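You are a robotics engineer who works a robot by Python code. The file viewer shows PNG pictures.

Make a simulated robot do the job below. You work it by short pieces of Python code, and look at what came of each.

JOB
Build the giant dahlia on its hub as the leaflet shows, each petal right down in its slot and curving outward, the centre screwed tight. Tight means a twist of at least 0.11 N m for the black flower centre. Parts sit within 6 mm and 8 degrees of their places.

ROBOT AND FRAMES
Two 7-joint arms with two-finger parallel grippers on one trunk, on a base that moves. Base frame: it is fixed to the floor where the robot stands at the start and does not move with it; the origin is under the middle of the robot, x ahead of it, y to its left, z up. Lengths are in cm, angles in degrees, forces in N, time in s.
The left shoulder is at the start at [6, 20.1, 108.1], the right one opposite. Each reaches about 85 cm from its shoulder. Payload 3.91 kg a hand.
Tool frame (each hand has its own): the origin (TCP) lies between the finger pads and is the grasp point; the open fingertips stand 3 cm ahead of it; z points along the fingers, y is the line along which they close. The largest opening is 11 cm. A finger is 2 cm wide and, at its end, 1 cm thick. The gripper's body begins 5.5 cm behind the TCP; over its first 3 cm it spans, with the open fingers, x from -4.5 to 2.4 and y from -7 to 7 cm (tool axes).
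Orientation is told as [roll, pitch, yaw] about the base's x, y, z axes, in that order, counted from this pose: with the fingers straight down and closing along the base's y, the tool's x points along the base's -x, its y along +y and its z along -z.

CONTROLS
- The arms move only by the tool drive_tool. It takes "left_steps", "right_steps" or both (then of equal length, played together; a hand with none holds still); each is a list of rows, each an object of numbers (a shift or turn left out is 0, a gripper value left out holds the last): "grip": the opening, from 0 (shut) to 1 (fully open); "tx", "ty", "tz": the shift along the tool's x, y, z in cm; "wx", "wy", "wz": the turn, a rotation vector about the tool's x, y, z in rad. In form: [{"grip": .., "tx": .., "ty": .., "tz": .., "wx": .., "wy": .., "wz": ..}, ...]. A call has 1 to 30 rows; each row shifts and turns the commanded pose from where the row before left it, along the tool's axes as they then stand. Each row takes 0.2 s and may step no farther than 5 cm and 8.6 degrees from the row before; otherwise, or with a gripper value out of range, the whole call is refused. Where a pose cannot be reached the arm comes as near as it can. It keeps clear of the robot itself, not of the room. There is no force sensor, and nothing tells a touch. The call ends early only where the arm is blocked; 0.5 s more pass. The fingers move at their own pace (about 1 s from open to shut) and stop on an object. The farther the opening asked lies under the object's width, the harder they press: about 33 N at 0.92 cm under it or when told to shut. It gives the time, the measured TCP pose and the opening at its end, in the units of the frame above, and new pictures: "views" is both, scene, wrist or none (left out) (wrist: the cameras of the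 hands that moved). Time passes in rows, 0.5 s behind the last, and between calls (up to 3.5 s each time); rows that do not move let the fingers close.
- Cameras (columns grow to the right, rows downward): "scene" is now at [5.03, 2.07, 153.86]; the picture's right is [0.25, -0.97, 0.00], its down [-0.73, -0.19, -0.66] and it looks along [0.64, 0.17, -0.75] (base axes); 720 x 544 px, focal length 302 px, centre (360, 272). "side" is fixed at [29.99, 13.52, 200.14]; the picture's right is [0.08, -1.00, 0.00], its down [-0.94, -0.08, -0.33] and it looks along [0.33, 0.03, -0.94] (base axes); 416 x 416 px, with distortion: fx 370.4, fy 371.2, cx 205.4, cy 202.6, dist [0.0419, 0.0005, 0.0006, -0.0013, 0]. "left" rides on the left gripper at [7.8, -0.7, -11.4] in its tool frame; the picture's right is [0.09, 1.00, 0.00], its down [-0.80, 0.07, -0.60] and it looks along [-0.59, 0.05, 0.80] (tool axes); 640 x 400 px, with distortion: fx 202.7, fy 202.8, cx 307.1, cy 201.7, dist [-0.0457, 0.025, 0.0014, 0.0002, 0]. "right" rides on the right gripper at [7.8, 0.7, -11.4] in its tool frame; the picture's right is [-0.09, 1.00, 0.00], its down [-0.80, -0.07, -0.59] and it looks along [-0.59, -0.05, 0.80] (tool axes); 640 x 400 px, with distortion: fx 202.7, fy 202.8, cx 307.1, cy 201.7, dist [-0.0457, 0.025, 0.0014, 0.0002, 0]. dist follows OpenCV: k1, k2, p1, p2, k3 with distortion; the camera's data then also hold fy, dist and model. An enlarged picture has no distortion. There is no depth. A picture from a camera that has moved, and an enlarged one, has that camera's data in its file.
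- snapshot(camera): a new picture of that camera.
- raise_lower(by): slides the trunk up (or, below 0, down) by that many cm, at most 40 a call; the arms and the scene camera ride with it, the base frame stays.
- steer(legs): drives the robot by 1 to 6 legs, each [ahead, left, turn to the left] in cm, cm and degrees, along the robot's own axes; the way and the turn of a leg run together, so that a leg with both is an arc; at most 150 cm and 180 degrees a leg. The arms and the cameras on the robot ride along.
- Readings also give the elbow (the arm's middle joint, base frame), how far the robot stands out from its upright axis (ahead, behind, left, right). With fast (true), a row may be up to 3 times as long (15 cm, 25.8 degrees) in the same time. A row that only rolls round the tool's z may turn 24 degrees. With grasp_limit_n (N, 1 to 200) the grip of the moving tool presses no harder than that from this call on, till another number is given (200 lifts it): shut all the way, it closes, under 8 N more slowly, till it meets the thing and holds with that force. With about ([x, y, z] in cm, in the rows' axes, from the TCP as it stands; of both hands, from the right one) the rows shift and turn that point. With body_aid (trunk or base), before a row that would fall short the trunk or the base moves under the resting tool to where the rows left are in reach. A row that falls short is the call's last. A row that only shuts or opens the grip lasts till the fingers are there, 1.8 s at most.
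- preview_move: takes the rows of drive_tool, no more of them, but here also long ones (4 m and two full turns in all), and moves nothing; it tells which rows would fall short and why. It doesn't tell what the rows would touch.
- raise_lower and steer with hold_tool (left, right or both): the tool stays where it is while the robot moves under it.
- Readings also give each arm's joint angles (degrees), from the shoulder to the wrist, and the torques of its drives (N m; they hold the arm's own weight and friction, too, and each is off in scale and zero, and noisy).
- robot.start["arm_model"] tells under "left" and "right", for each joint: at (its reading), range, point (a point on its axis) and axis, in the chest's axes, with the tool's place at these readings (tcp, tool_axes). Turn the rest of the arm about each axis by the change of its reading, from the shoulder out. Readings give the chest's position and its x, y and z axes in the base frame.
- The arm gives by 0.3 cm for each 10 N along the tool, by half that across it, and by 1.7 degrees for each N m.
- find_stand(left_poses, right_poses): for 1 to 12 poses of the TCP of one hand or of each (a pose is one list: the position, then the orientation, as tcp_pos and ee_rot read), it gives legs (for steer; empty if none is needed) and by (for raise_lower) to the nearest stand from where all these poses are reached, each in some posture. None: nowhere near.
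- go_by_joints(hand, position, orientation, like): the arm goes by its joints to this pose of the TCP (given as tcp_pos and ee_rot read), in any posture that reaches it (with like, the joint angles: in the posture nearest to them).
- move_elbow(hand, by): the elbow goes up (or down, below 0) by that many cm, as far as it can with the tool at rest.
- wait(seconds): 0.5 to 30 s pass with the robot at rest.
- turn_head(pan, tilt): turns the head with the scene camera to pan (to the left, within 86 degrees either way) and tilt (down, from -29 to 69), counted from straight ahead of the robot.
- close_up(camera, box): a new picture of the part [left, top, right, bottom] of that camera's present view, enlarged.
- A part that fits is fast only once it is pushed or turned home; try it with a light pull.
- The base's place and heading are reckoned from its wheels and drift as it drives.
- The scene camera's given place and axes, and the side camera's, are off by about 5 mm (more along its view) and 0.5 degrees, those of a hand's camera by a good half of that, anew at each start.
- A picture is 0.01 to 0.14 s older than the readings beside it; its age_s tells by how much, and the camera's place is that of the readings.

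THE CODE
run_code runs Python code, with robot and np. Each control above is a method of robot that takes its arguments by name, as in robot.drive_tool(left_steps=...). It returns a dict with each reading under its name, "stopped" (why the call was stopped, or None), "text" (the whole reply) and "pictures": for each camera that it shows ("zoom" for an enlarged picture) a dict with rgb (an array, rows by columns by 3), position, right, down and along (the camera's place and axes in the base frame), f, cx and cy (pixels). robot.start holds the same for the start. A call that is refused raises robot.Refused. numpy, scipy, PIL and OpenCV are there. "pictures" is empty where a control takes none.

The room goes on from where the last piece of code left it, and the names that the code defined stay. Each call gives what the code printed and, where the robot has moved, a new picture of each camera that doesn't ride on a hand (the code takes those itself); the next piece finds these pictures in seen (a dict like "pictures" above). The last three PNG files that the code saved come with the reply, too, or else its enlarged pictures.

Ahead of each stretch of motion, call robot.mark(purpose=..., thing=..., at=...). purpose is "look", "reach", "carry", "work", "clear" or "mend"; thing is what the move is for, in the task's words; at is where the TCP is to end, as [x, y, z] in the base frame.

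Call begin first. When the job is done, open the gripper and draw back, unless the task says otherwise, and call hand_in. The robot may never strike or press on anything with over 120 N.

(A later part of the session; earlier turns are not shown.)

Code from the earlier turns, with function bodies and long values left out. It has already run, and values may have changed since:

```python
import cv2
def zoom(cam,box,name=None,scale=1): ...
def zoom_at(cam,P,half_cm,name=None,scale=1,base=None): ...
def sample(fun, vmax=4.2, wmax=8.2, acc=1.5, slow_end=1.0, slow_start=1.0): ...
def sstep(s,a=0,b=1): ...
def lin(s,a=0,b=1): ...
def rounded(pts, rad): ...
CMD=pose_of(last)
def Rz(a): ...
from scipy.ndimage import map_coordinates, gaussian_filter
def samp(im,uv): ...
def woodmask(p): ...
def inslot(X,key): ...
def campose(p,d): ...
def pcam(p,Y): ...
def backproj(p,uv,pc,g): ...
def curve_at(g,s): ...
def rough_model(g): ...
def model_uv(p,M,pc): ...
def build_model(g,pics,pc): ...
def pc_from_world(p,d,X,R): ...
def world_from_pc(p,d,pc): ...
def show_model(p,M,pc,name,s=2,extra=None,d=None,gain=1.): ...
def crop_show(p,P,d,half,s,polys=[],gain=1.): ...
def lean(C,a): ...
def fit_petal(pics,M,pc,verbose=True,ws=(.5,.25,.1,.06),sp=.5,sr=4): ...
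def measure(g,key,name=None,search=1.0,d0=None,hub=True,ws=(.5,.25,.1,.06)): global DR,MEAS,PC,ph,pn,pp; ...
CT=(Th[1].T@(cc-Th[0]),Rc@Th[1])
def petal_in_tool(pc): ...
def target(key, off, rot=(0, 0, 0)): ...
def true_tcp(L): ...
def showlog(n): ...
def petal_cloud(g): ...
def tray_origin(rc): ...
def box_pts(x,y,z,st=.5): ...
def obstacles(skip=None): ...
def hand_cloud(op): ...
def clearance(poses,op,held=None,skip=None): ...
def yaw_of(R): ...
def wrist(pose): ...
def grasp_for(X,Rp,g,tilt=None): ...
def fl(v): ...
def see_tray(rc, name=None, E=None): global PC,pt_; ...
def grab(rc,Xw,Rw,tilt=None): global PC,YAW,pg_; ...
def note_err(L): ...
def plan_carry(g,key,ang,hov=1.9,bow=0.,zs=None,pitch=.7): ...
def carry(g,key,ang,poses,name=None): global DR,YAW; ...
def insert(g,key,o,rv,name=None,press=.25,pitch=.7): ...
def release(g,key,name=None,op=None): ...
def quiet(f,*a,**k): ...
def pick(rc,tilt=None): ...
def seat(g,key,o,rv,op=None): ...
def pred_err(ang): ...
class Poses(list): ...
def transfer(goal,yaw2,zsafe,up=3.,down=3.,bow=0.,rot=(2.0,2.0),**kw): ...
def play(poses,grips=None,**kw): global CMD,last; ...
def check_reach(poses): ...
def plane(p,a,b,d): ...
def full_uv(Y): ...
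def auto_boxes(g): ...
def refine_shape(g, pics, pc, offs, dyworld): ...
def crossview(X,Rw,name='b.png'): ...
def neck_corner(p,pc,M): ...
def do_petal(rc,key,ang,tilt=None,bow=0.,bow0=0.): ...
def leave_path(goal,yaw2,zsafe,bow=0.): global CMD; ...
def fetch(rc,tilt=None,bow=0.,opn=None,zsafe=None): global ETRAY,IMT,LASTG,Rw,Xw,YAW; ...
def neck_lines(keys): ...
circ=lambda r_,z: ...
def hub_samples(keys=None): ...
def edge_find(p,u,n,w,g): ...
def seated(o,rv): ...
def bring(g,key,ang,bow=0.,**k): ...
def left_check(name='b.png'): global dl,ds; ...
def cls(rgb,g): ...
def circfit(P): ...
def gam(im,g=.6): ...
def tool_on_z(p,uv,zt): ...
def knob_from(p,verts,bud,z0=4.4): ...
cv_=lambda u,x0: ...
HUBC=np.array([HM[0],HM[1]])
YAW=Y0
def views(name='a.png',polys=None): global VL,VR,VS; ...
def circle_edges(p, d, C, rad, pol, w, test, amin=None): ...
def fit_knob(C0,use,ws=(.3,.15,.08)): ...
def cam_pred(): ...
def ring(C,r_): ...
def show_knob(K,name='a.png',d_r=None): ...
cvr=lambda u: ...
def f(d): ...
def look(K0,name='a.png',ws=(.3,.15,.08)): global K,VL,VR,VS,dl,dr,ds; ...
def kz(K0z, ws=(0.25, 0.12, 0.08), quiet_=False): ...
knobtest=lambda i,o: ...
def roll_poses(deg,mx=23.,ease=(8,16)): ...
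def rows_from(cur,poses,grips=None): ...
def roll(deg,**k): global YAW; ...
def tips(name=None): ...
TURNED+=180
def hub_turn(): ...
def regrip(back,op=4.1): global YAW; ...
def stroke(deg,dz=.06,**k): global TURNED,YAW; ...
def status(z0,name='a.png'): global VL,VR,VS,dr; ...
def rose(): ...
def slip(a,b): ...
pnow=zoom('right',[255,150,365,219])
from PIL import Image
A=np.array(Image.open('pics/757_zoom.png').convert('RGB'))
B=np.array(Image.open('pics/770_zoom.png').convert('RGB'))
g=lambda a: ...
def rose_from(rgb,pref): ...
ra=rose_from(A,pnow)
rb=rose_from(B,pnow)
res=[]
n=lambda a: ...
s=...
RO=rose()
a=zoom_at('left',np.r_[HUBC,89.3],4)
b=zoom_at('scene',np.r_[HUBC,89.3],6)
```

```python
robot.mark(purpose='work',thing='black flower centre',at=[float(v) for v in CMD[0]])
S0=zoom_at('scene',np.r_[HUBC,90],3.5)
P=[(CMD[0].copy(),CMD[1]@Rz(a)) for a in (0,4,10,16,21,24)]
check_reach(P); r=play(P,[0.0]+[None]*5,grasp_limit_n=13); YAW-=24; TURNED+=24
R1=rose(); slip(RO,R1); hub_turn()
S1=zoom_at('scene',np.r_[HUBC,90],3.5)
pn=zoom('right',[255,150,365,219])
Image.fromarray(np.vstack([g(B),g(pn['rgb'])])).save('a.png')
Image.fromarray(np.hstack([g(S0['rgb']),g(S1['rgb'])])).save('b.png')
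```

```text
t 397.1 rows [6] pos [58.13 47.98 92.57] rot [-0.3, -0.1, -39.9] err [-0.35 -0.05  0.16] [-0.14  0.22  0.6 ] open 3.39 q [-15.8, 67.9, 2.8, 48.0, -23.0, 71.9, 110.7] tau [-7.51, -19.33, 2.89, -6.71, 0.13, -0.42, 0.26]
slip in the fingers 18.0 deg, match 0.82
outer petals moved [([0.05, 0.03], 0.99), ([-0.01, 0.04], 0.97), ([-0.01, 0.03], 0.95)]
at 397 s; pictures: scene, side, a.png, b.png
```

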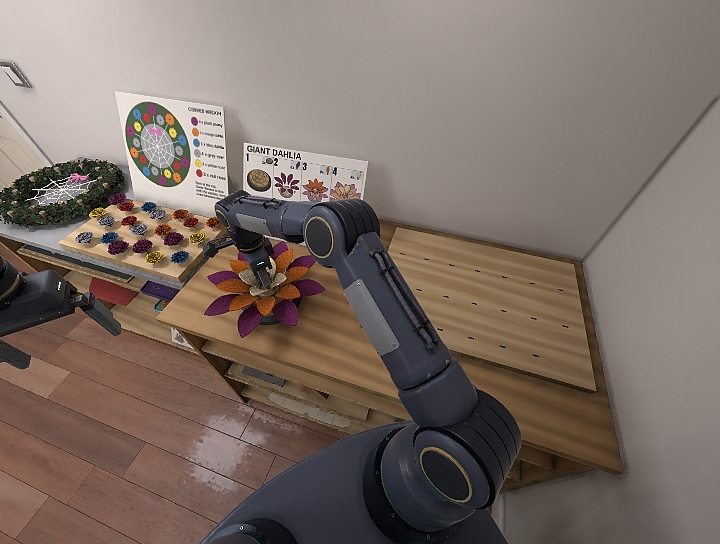

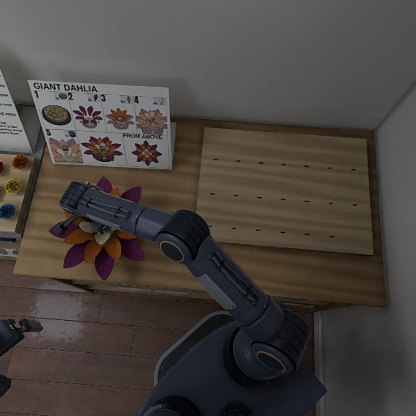

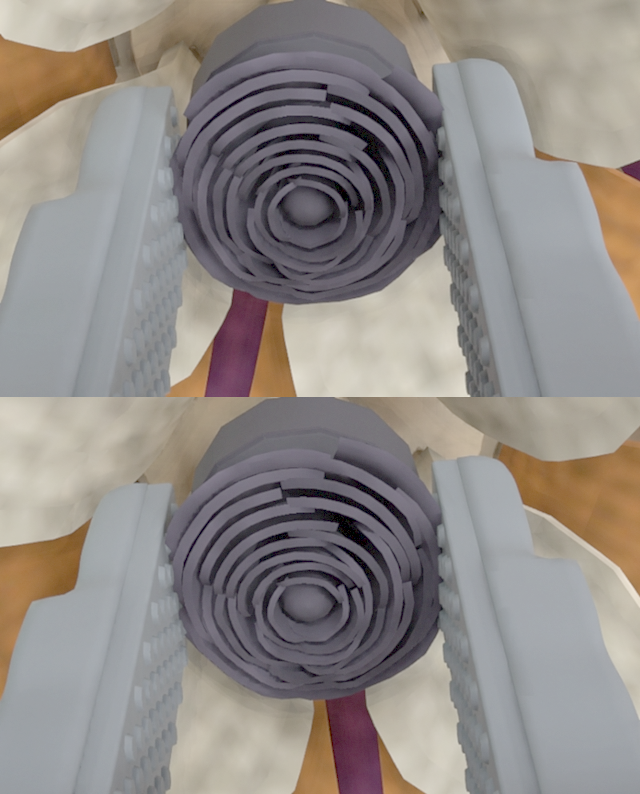

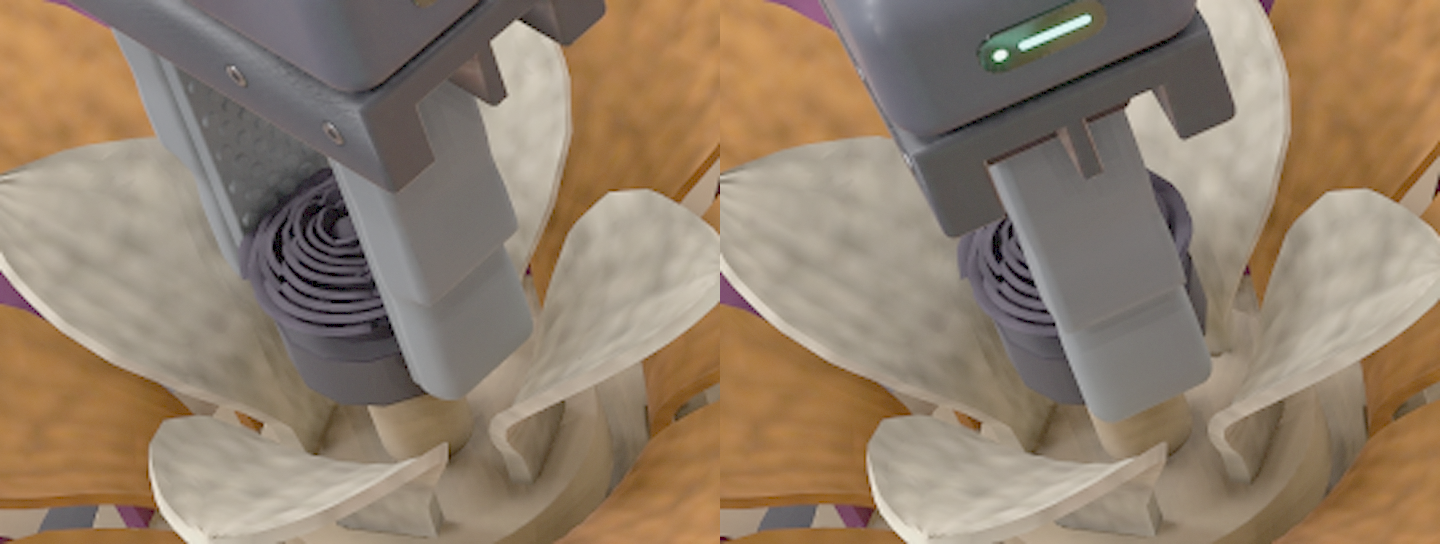

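```python
T=[]
for i in range(4):
    w=robot.wait(seconds=.5); T.append(w['right_joint torques']); print(w['time_s'],w['right_joint torques'],w['right_tcp_pos'],w['right_ee_rot'],w['right_opening'])
print(np.mean(T,0)); print(CMD[0],YAW)
```

```text
397.6 [-7.77, -19.34, 3.29, -6.47, 0.13, -0.57, 0.14] [58.13, 47.98, 92.57] [-0.4, -0.1, -39.9] 3.34
398.1 [-7.93, -19.46, 3.37, -6.47, 0.13, -0.65, 0.15] [58.13, 47.98, 92.57] [-0.4, -0.1, -39.9] 3.34
398.6 [-7.83, -19.38, 3.54, -6.21, 0.14, -0.66, 0.12] [58.13, 47.99, 92.57] [-0.4, -0.1, -39.9] 3.34
399.1 [-8.02, -19.45, 3.53, -6.05, 0.15, -0.62, 0.13] [58.13, 47.99, 92.57] [-0.4, -0.1, -39.9] 3.34
[ -7.89 -19.41   3.43  -6.3    0.14  -0.62   0.14]
[58.48 48.03 92.41] -40.5
at 399 s; pictures: scene, side
```

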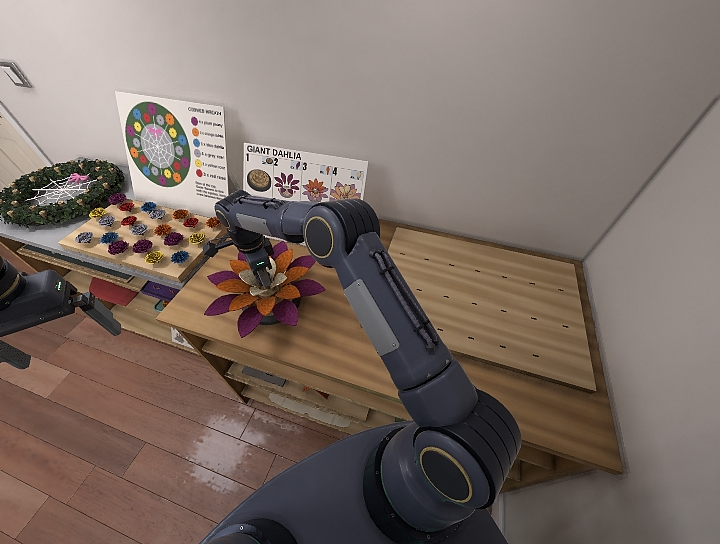

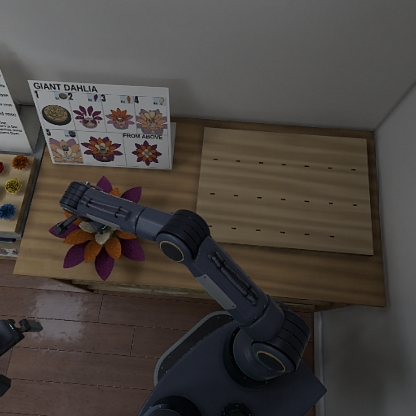

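```python
robot.mark(purpose='work',thing='black flower centre',at=[float(v) for v in CMD[0]])
RO=rose(); S0=zoom_at('scene',np.r_[HUBC,90],3.5); L0=zoom_at('left',np.r_[HUBC,90],3); B=zoom('right',[255,150,365,219])['rgb']
P=[(CMD[0].copy(),CMD[1]@Rz(a)) for a in (0,4,12,20)]
check_reach(P); r=play(P,[0.0]+[None]*3,grasp_limit_n=20); YAW-=20; TURNED+=20
R1=rose(); slip(RO,R1); hub_turn()
S1=zoom_at('scene',np.r_[HUBC,90],3.5); L1=zoom_at('left',np.r_[HUBC,90],3)
pn=zoom('right',[255,150,365,219])
Image.fromarray(np.vstack([g(B),g(pn['rgb'])])).save('a.png')
Image.fromarray(np.hstack([g(S0['rgb']),g(S1['rgb'])])).save('b.png')
Image.fromarray(np.hstack([g(L0['rgb']),g(L1['rgb'])])).save('c.png')
```

```text
t 400.3 rows [4] pos [58.17 48.   92.64] rot [0.0, -0.1, -60.1] err [-0.31 -0.03  0.23] [0.06 0.05 0.4 ] open 3.32 q [-17.4, 67.8, -1.1, 48.1, -19.3, 71.1, 129.4] tau [-6.7, -18.39, 2.08, -4.94, 0.12, 0.19, 0.2]
slip in the fingers 13.0 deg, match 0.86
outer petals moved [([0.05, 0.01], 0.98), ([-0.01, 0.02], 0.96), ([-0.01, 0.01], 0.95)]
at 400 s; pictures: scene, side, a.png, b.png, c.png
```

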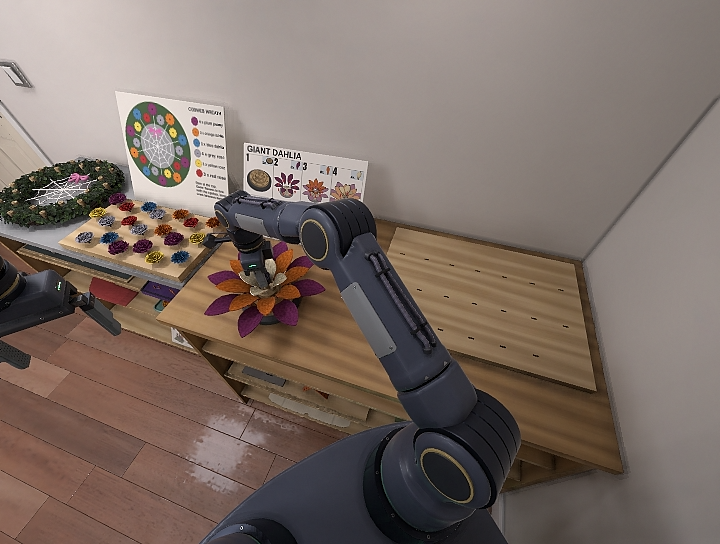

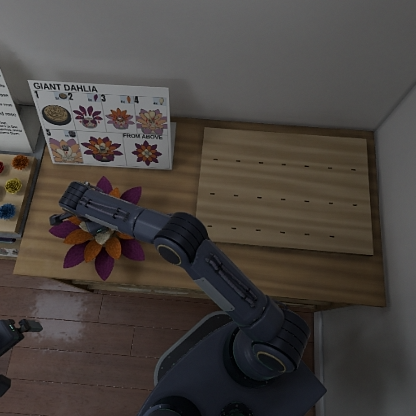

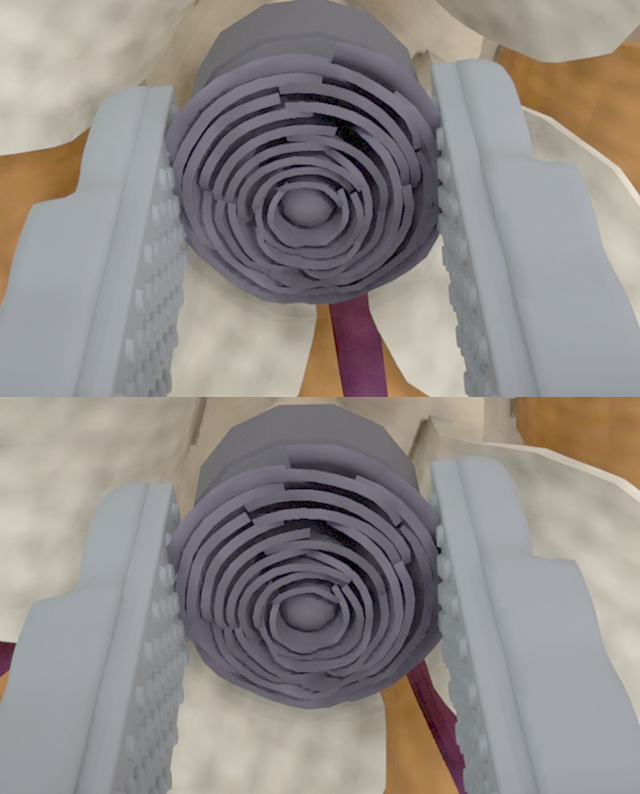

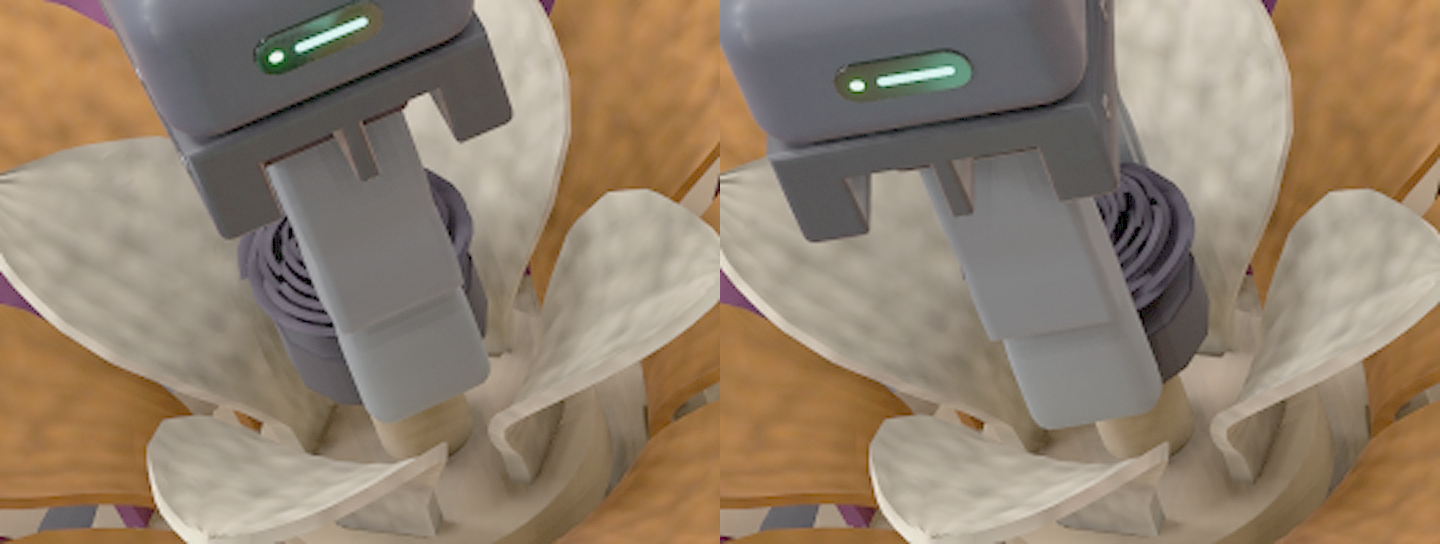

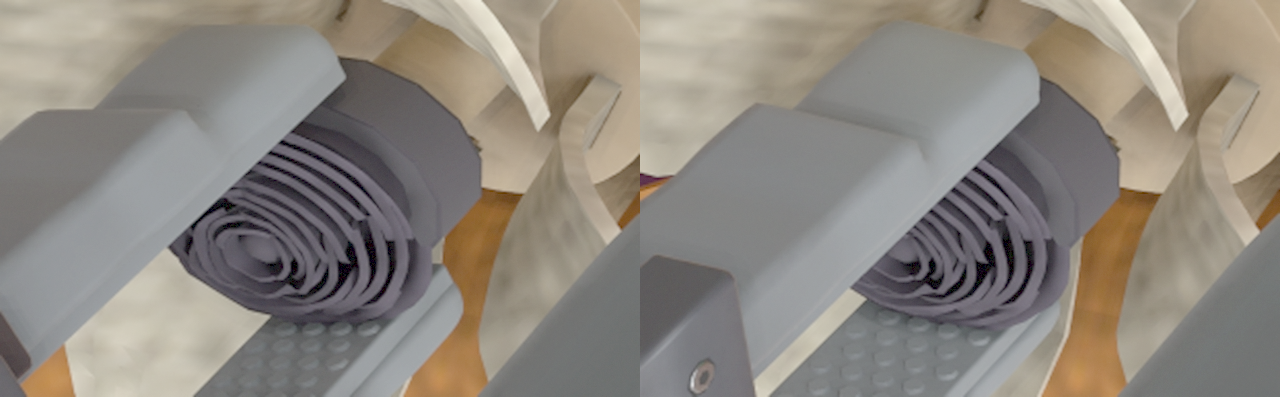

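```python
# how far did the centre itself move between the two left-camera pictures?
def gray(p): return gaussian_filter(np.log(p['rgb'].astype(float).mean(2)+6),1).astype(np.float32)
t=gray(L0)[215:310,290:420]; m=cv2.matchTemplate(gray(L1),t,cv2.TM_CCOEFF_NORMED); j=np.unravel_index(m.argmax(),m.shape); print('rose shift px',j[1]-290,j[0]-215,m.max())
goal=np.array([52.,14.,108.]); Y2=15.
p0=CMD[0].copy()
path=rounded([p0,p0+[0,0,12.],goal],6.); R0=CMD[1].copy(); s0=7./path.L
f=lambda s:(path(s),Rz((Y2-YAW)*sstep(lin(s,s0,1)))@R0)
PO=sample(f,vmax=4.5,wmax=8.3,acc=1.2)
for p,R in PO: print(np.round(p,1),end=' ')
print(len(PO)); print(check_reach(PO))
print(np.round(clearance(PO,4.1),1)); print(np.round(clearance(PO,11),1))
```

```text
rose shift px -2 0 0.99434775
[58.5 48.  93.3] [58.5 48.  95.2] [58.5 48.  98.3] [ 58.3  47.2 102.2] [ 57.7  43.8 104.7] [ 57.   40.3 105.2] [ 56.4  37.3 105.5] [ 55.9  34.6 105.8] [ 55.4  32.  106.1] [ 54.9  29.4 106.4] [ 54.4  26.6 106.7] [ 53.8  23.5 107. ] [ 53.1  19.7 107.4] [ 52.5  16.7 107.7] [ 52.2  14.8 107.9] [ 52.  14. 108.] 16
None
[ 0.1  1.   3.1  6.2  9.5 11.  11.4 12.1 12.9 13.3 14.2 15.7 17.8 20.4 22.6 23.7]
[ 0.   0.1  2.4  5.7  9.1 11.3 11.5 11.7 12.1 13.1 13.5 14.4 16.  18.3 20.4 21.5]
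at 400 s; pictures: scene, side
```

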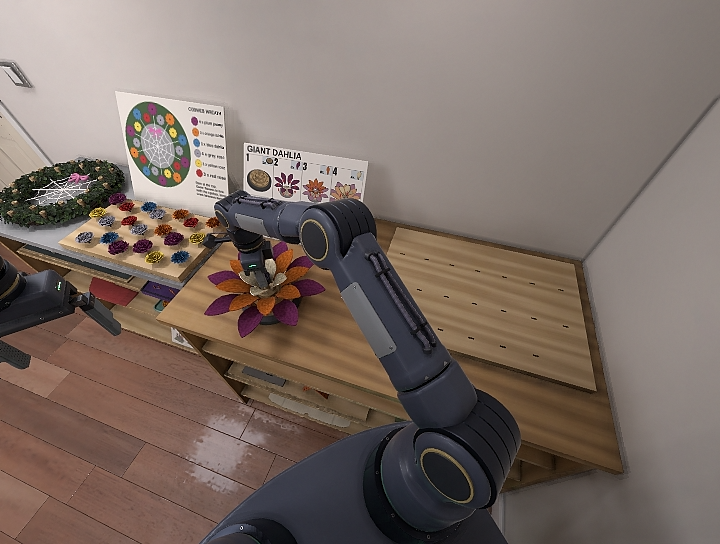

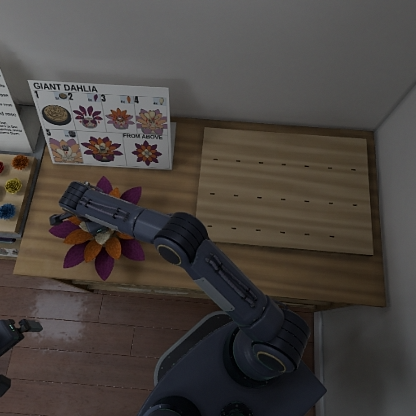

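```python
tr=obstacles(None); H=hand_cloud(4.1)@CMD[1].T+CMD[0]; d,i=tr.query(H); k=d.argmin(); print('nearest now',d[k].round(2),tr.data[i[k]].round(2),'radius',np.linalg.norm(tr.data[i[k]][:2]-HUBC).round(2))
robot.mark(purpose='clear',thing='black flower centre',at=[float(v) for v in goal])
P=[CMD]+list(PO); G=[4.1/11]+[None]*len(PO); G[5]=1.0
r=play(P,G); YAW=Y2
zoom('side',[45,170,165,290],'a.png',2); hub_turn()
b=zoom_at('scene',np.r_[HUBC,87],22); Image.fromarray(b['rgb']).save('b.png')
c=zoom_at('left',np.r_[HUBC,87],16); Image.fromarray(g(c['rgb'])).save('c.png')
```

```text
nearest now 0.06 [55.33 47.36 89.7 ] radius 3.32
t 404.7 rows [17] pos [ 51.92  13.9  107.98] rot [0.2, -0.2, 15.2] err [-0.08 -0.1  -0.02] [0.19 0.03 0.2 ] open 11.02 q [2.0, 0.5, 10.3, 115.2, -21.5, 68.5, 46.9] tau [-2.7, -5.42, 3.58, -5.73, 0.0, 0.02, 0.11]
outer petals moved [([0.07, 0.02], 0.98), ([0.04, 0.03], 0.96), ([-0.02, 0.03], 0.88)]
at 405 s; pictures: scene, side, a.png, b.png, c.png
```

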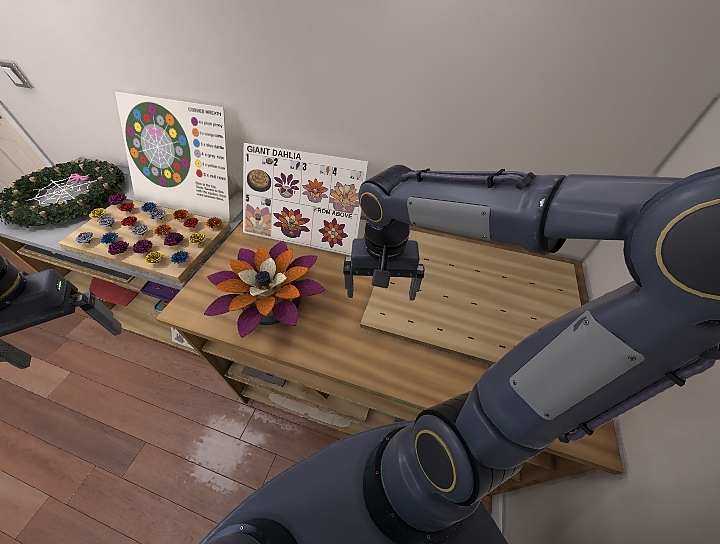

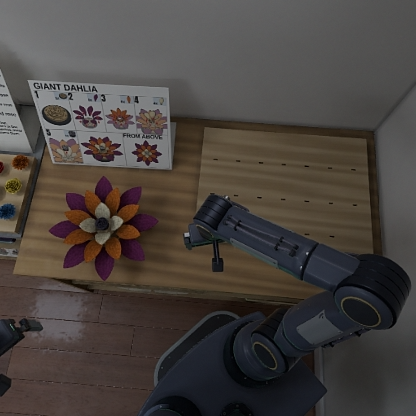

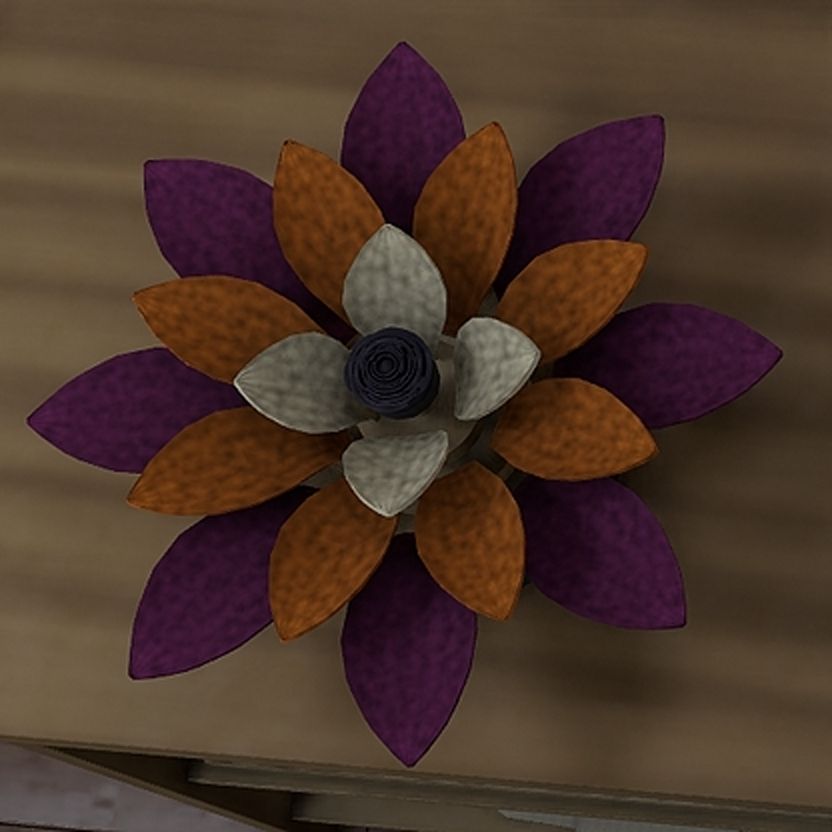

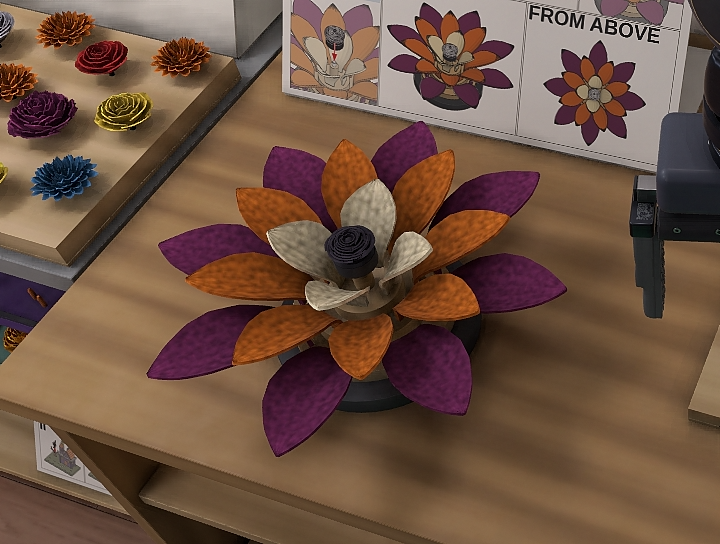

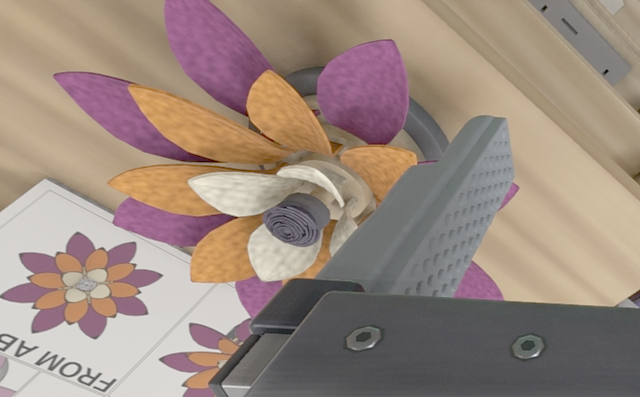

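```python
S2=zoom_at('scene',np.r_[HUBC,90],3.5); L2=zoom_at('left',np.r_[HUBC,90],3)
Image.fromarray(np.hstack([g(S1['rgb']),g(S2['rgb'])])).save('a.png')
Image.fromarray(np.hstack([g(L1['rgb']),g(L2['rgb'])])).save('b.png')
lf=zoom('scene',[238,138,372,255]); Image.fromarray(lf['rgb']).resize((1100,int(1100*lf['rgb'].shape[0]/lf['rgb'].shape[1])),Image.LANCZOS).save('c.png')
print(S1['position'],S2['position'],L1['position'],L2['position'])
```

```text
[ 16.77   6.57 153.7 ] [ 16.75   6.4  153.72] [ 18.64  49.63 125.06] [ 18.72  49.63 125.08]
at 405 s; pictures: a.png, b.png, c.png
```

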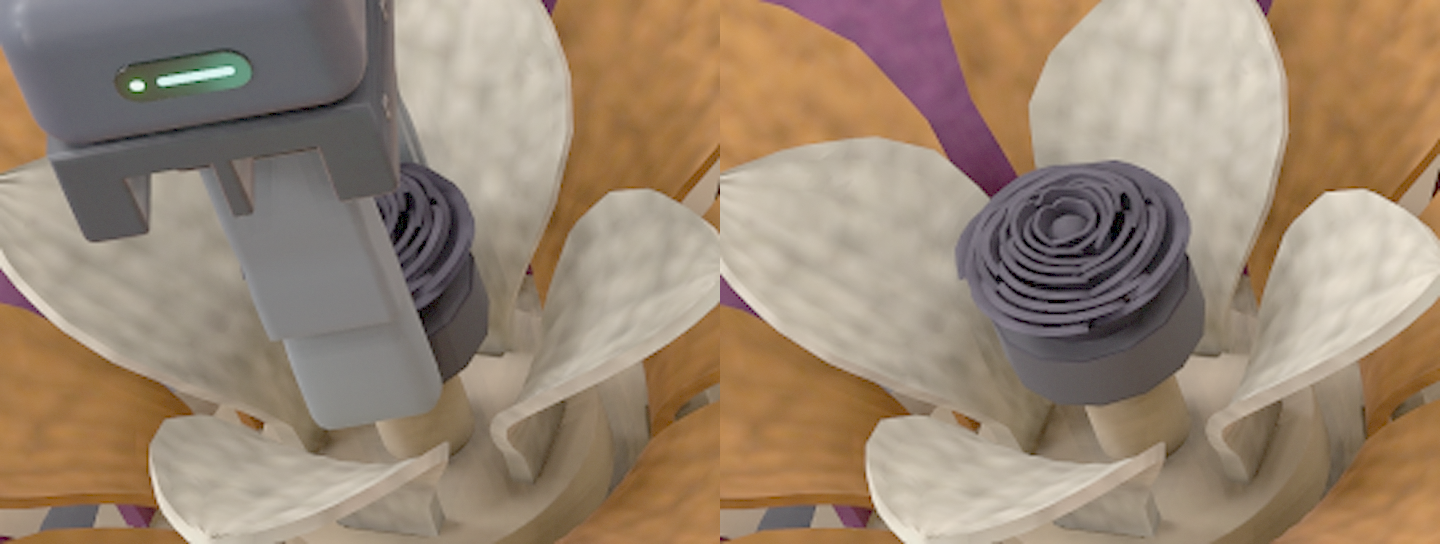

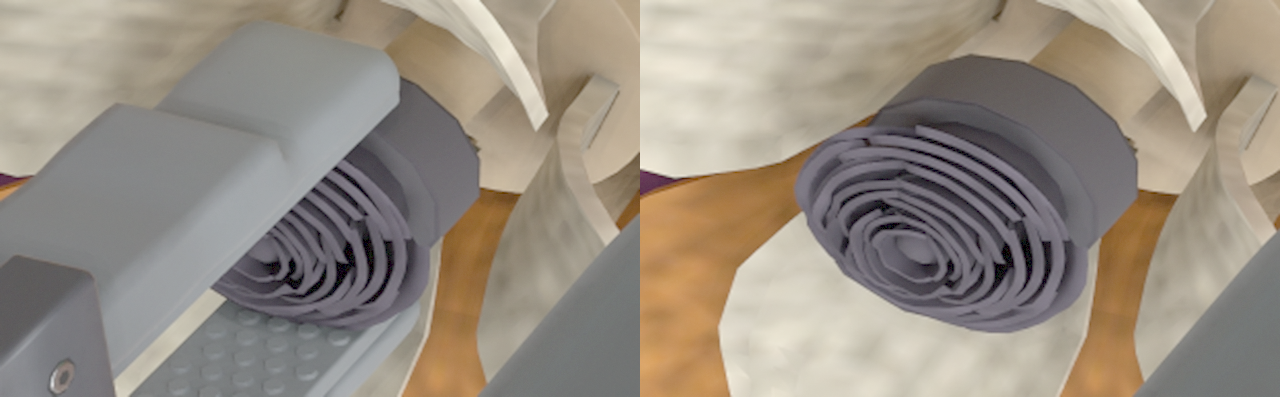

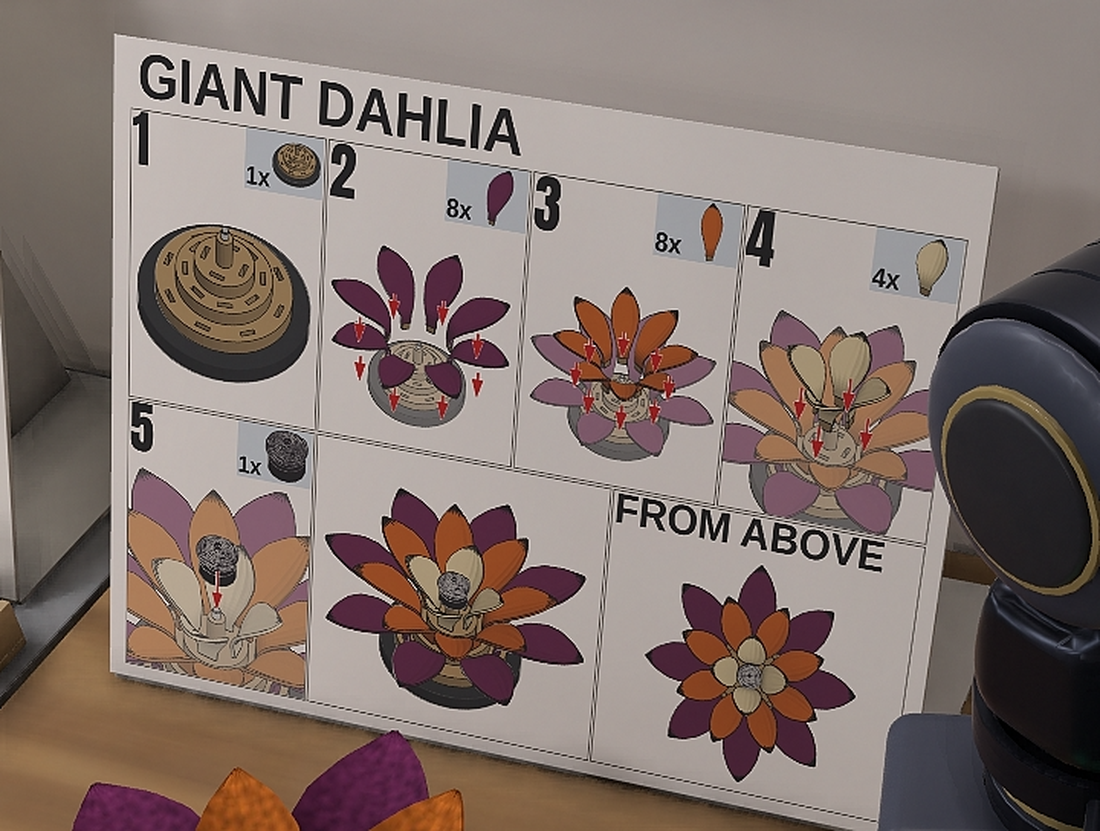

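Request:
hand_in()

```text
Handed in.
```

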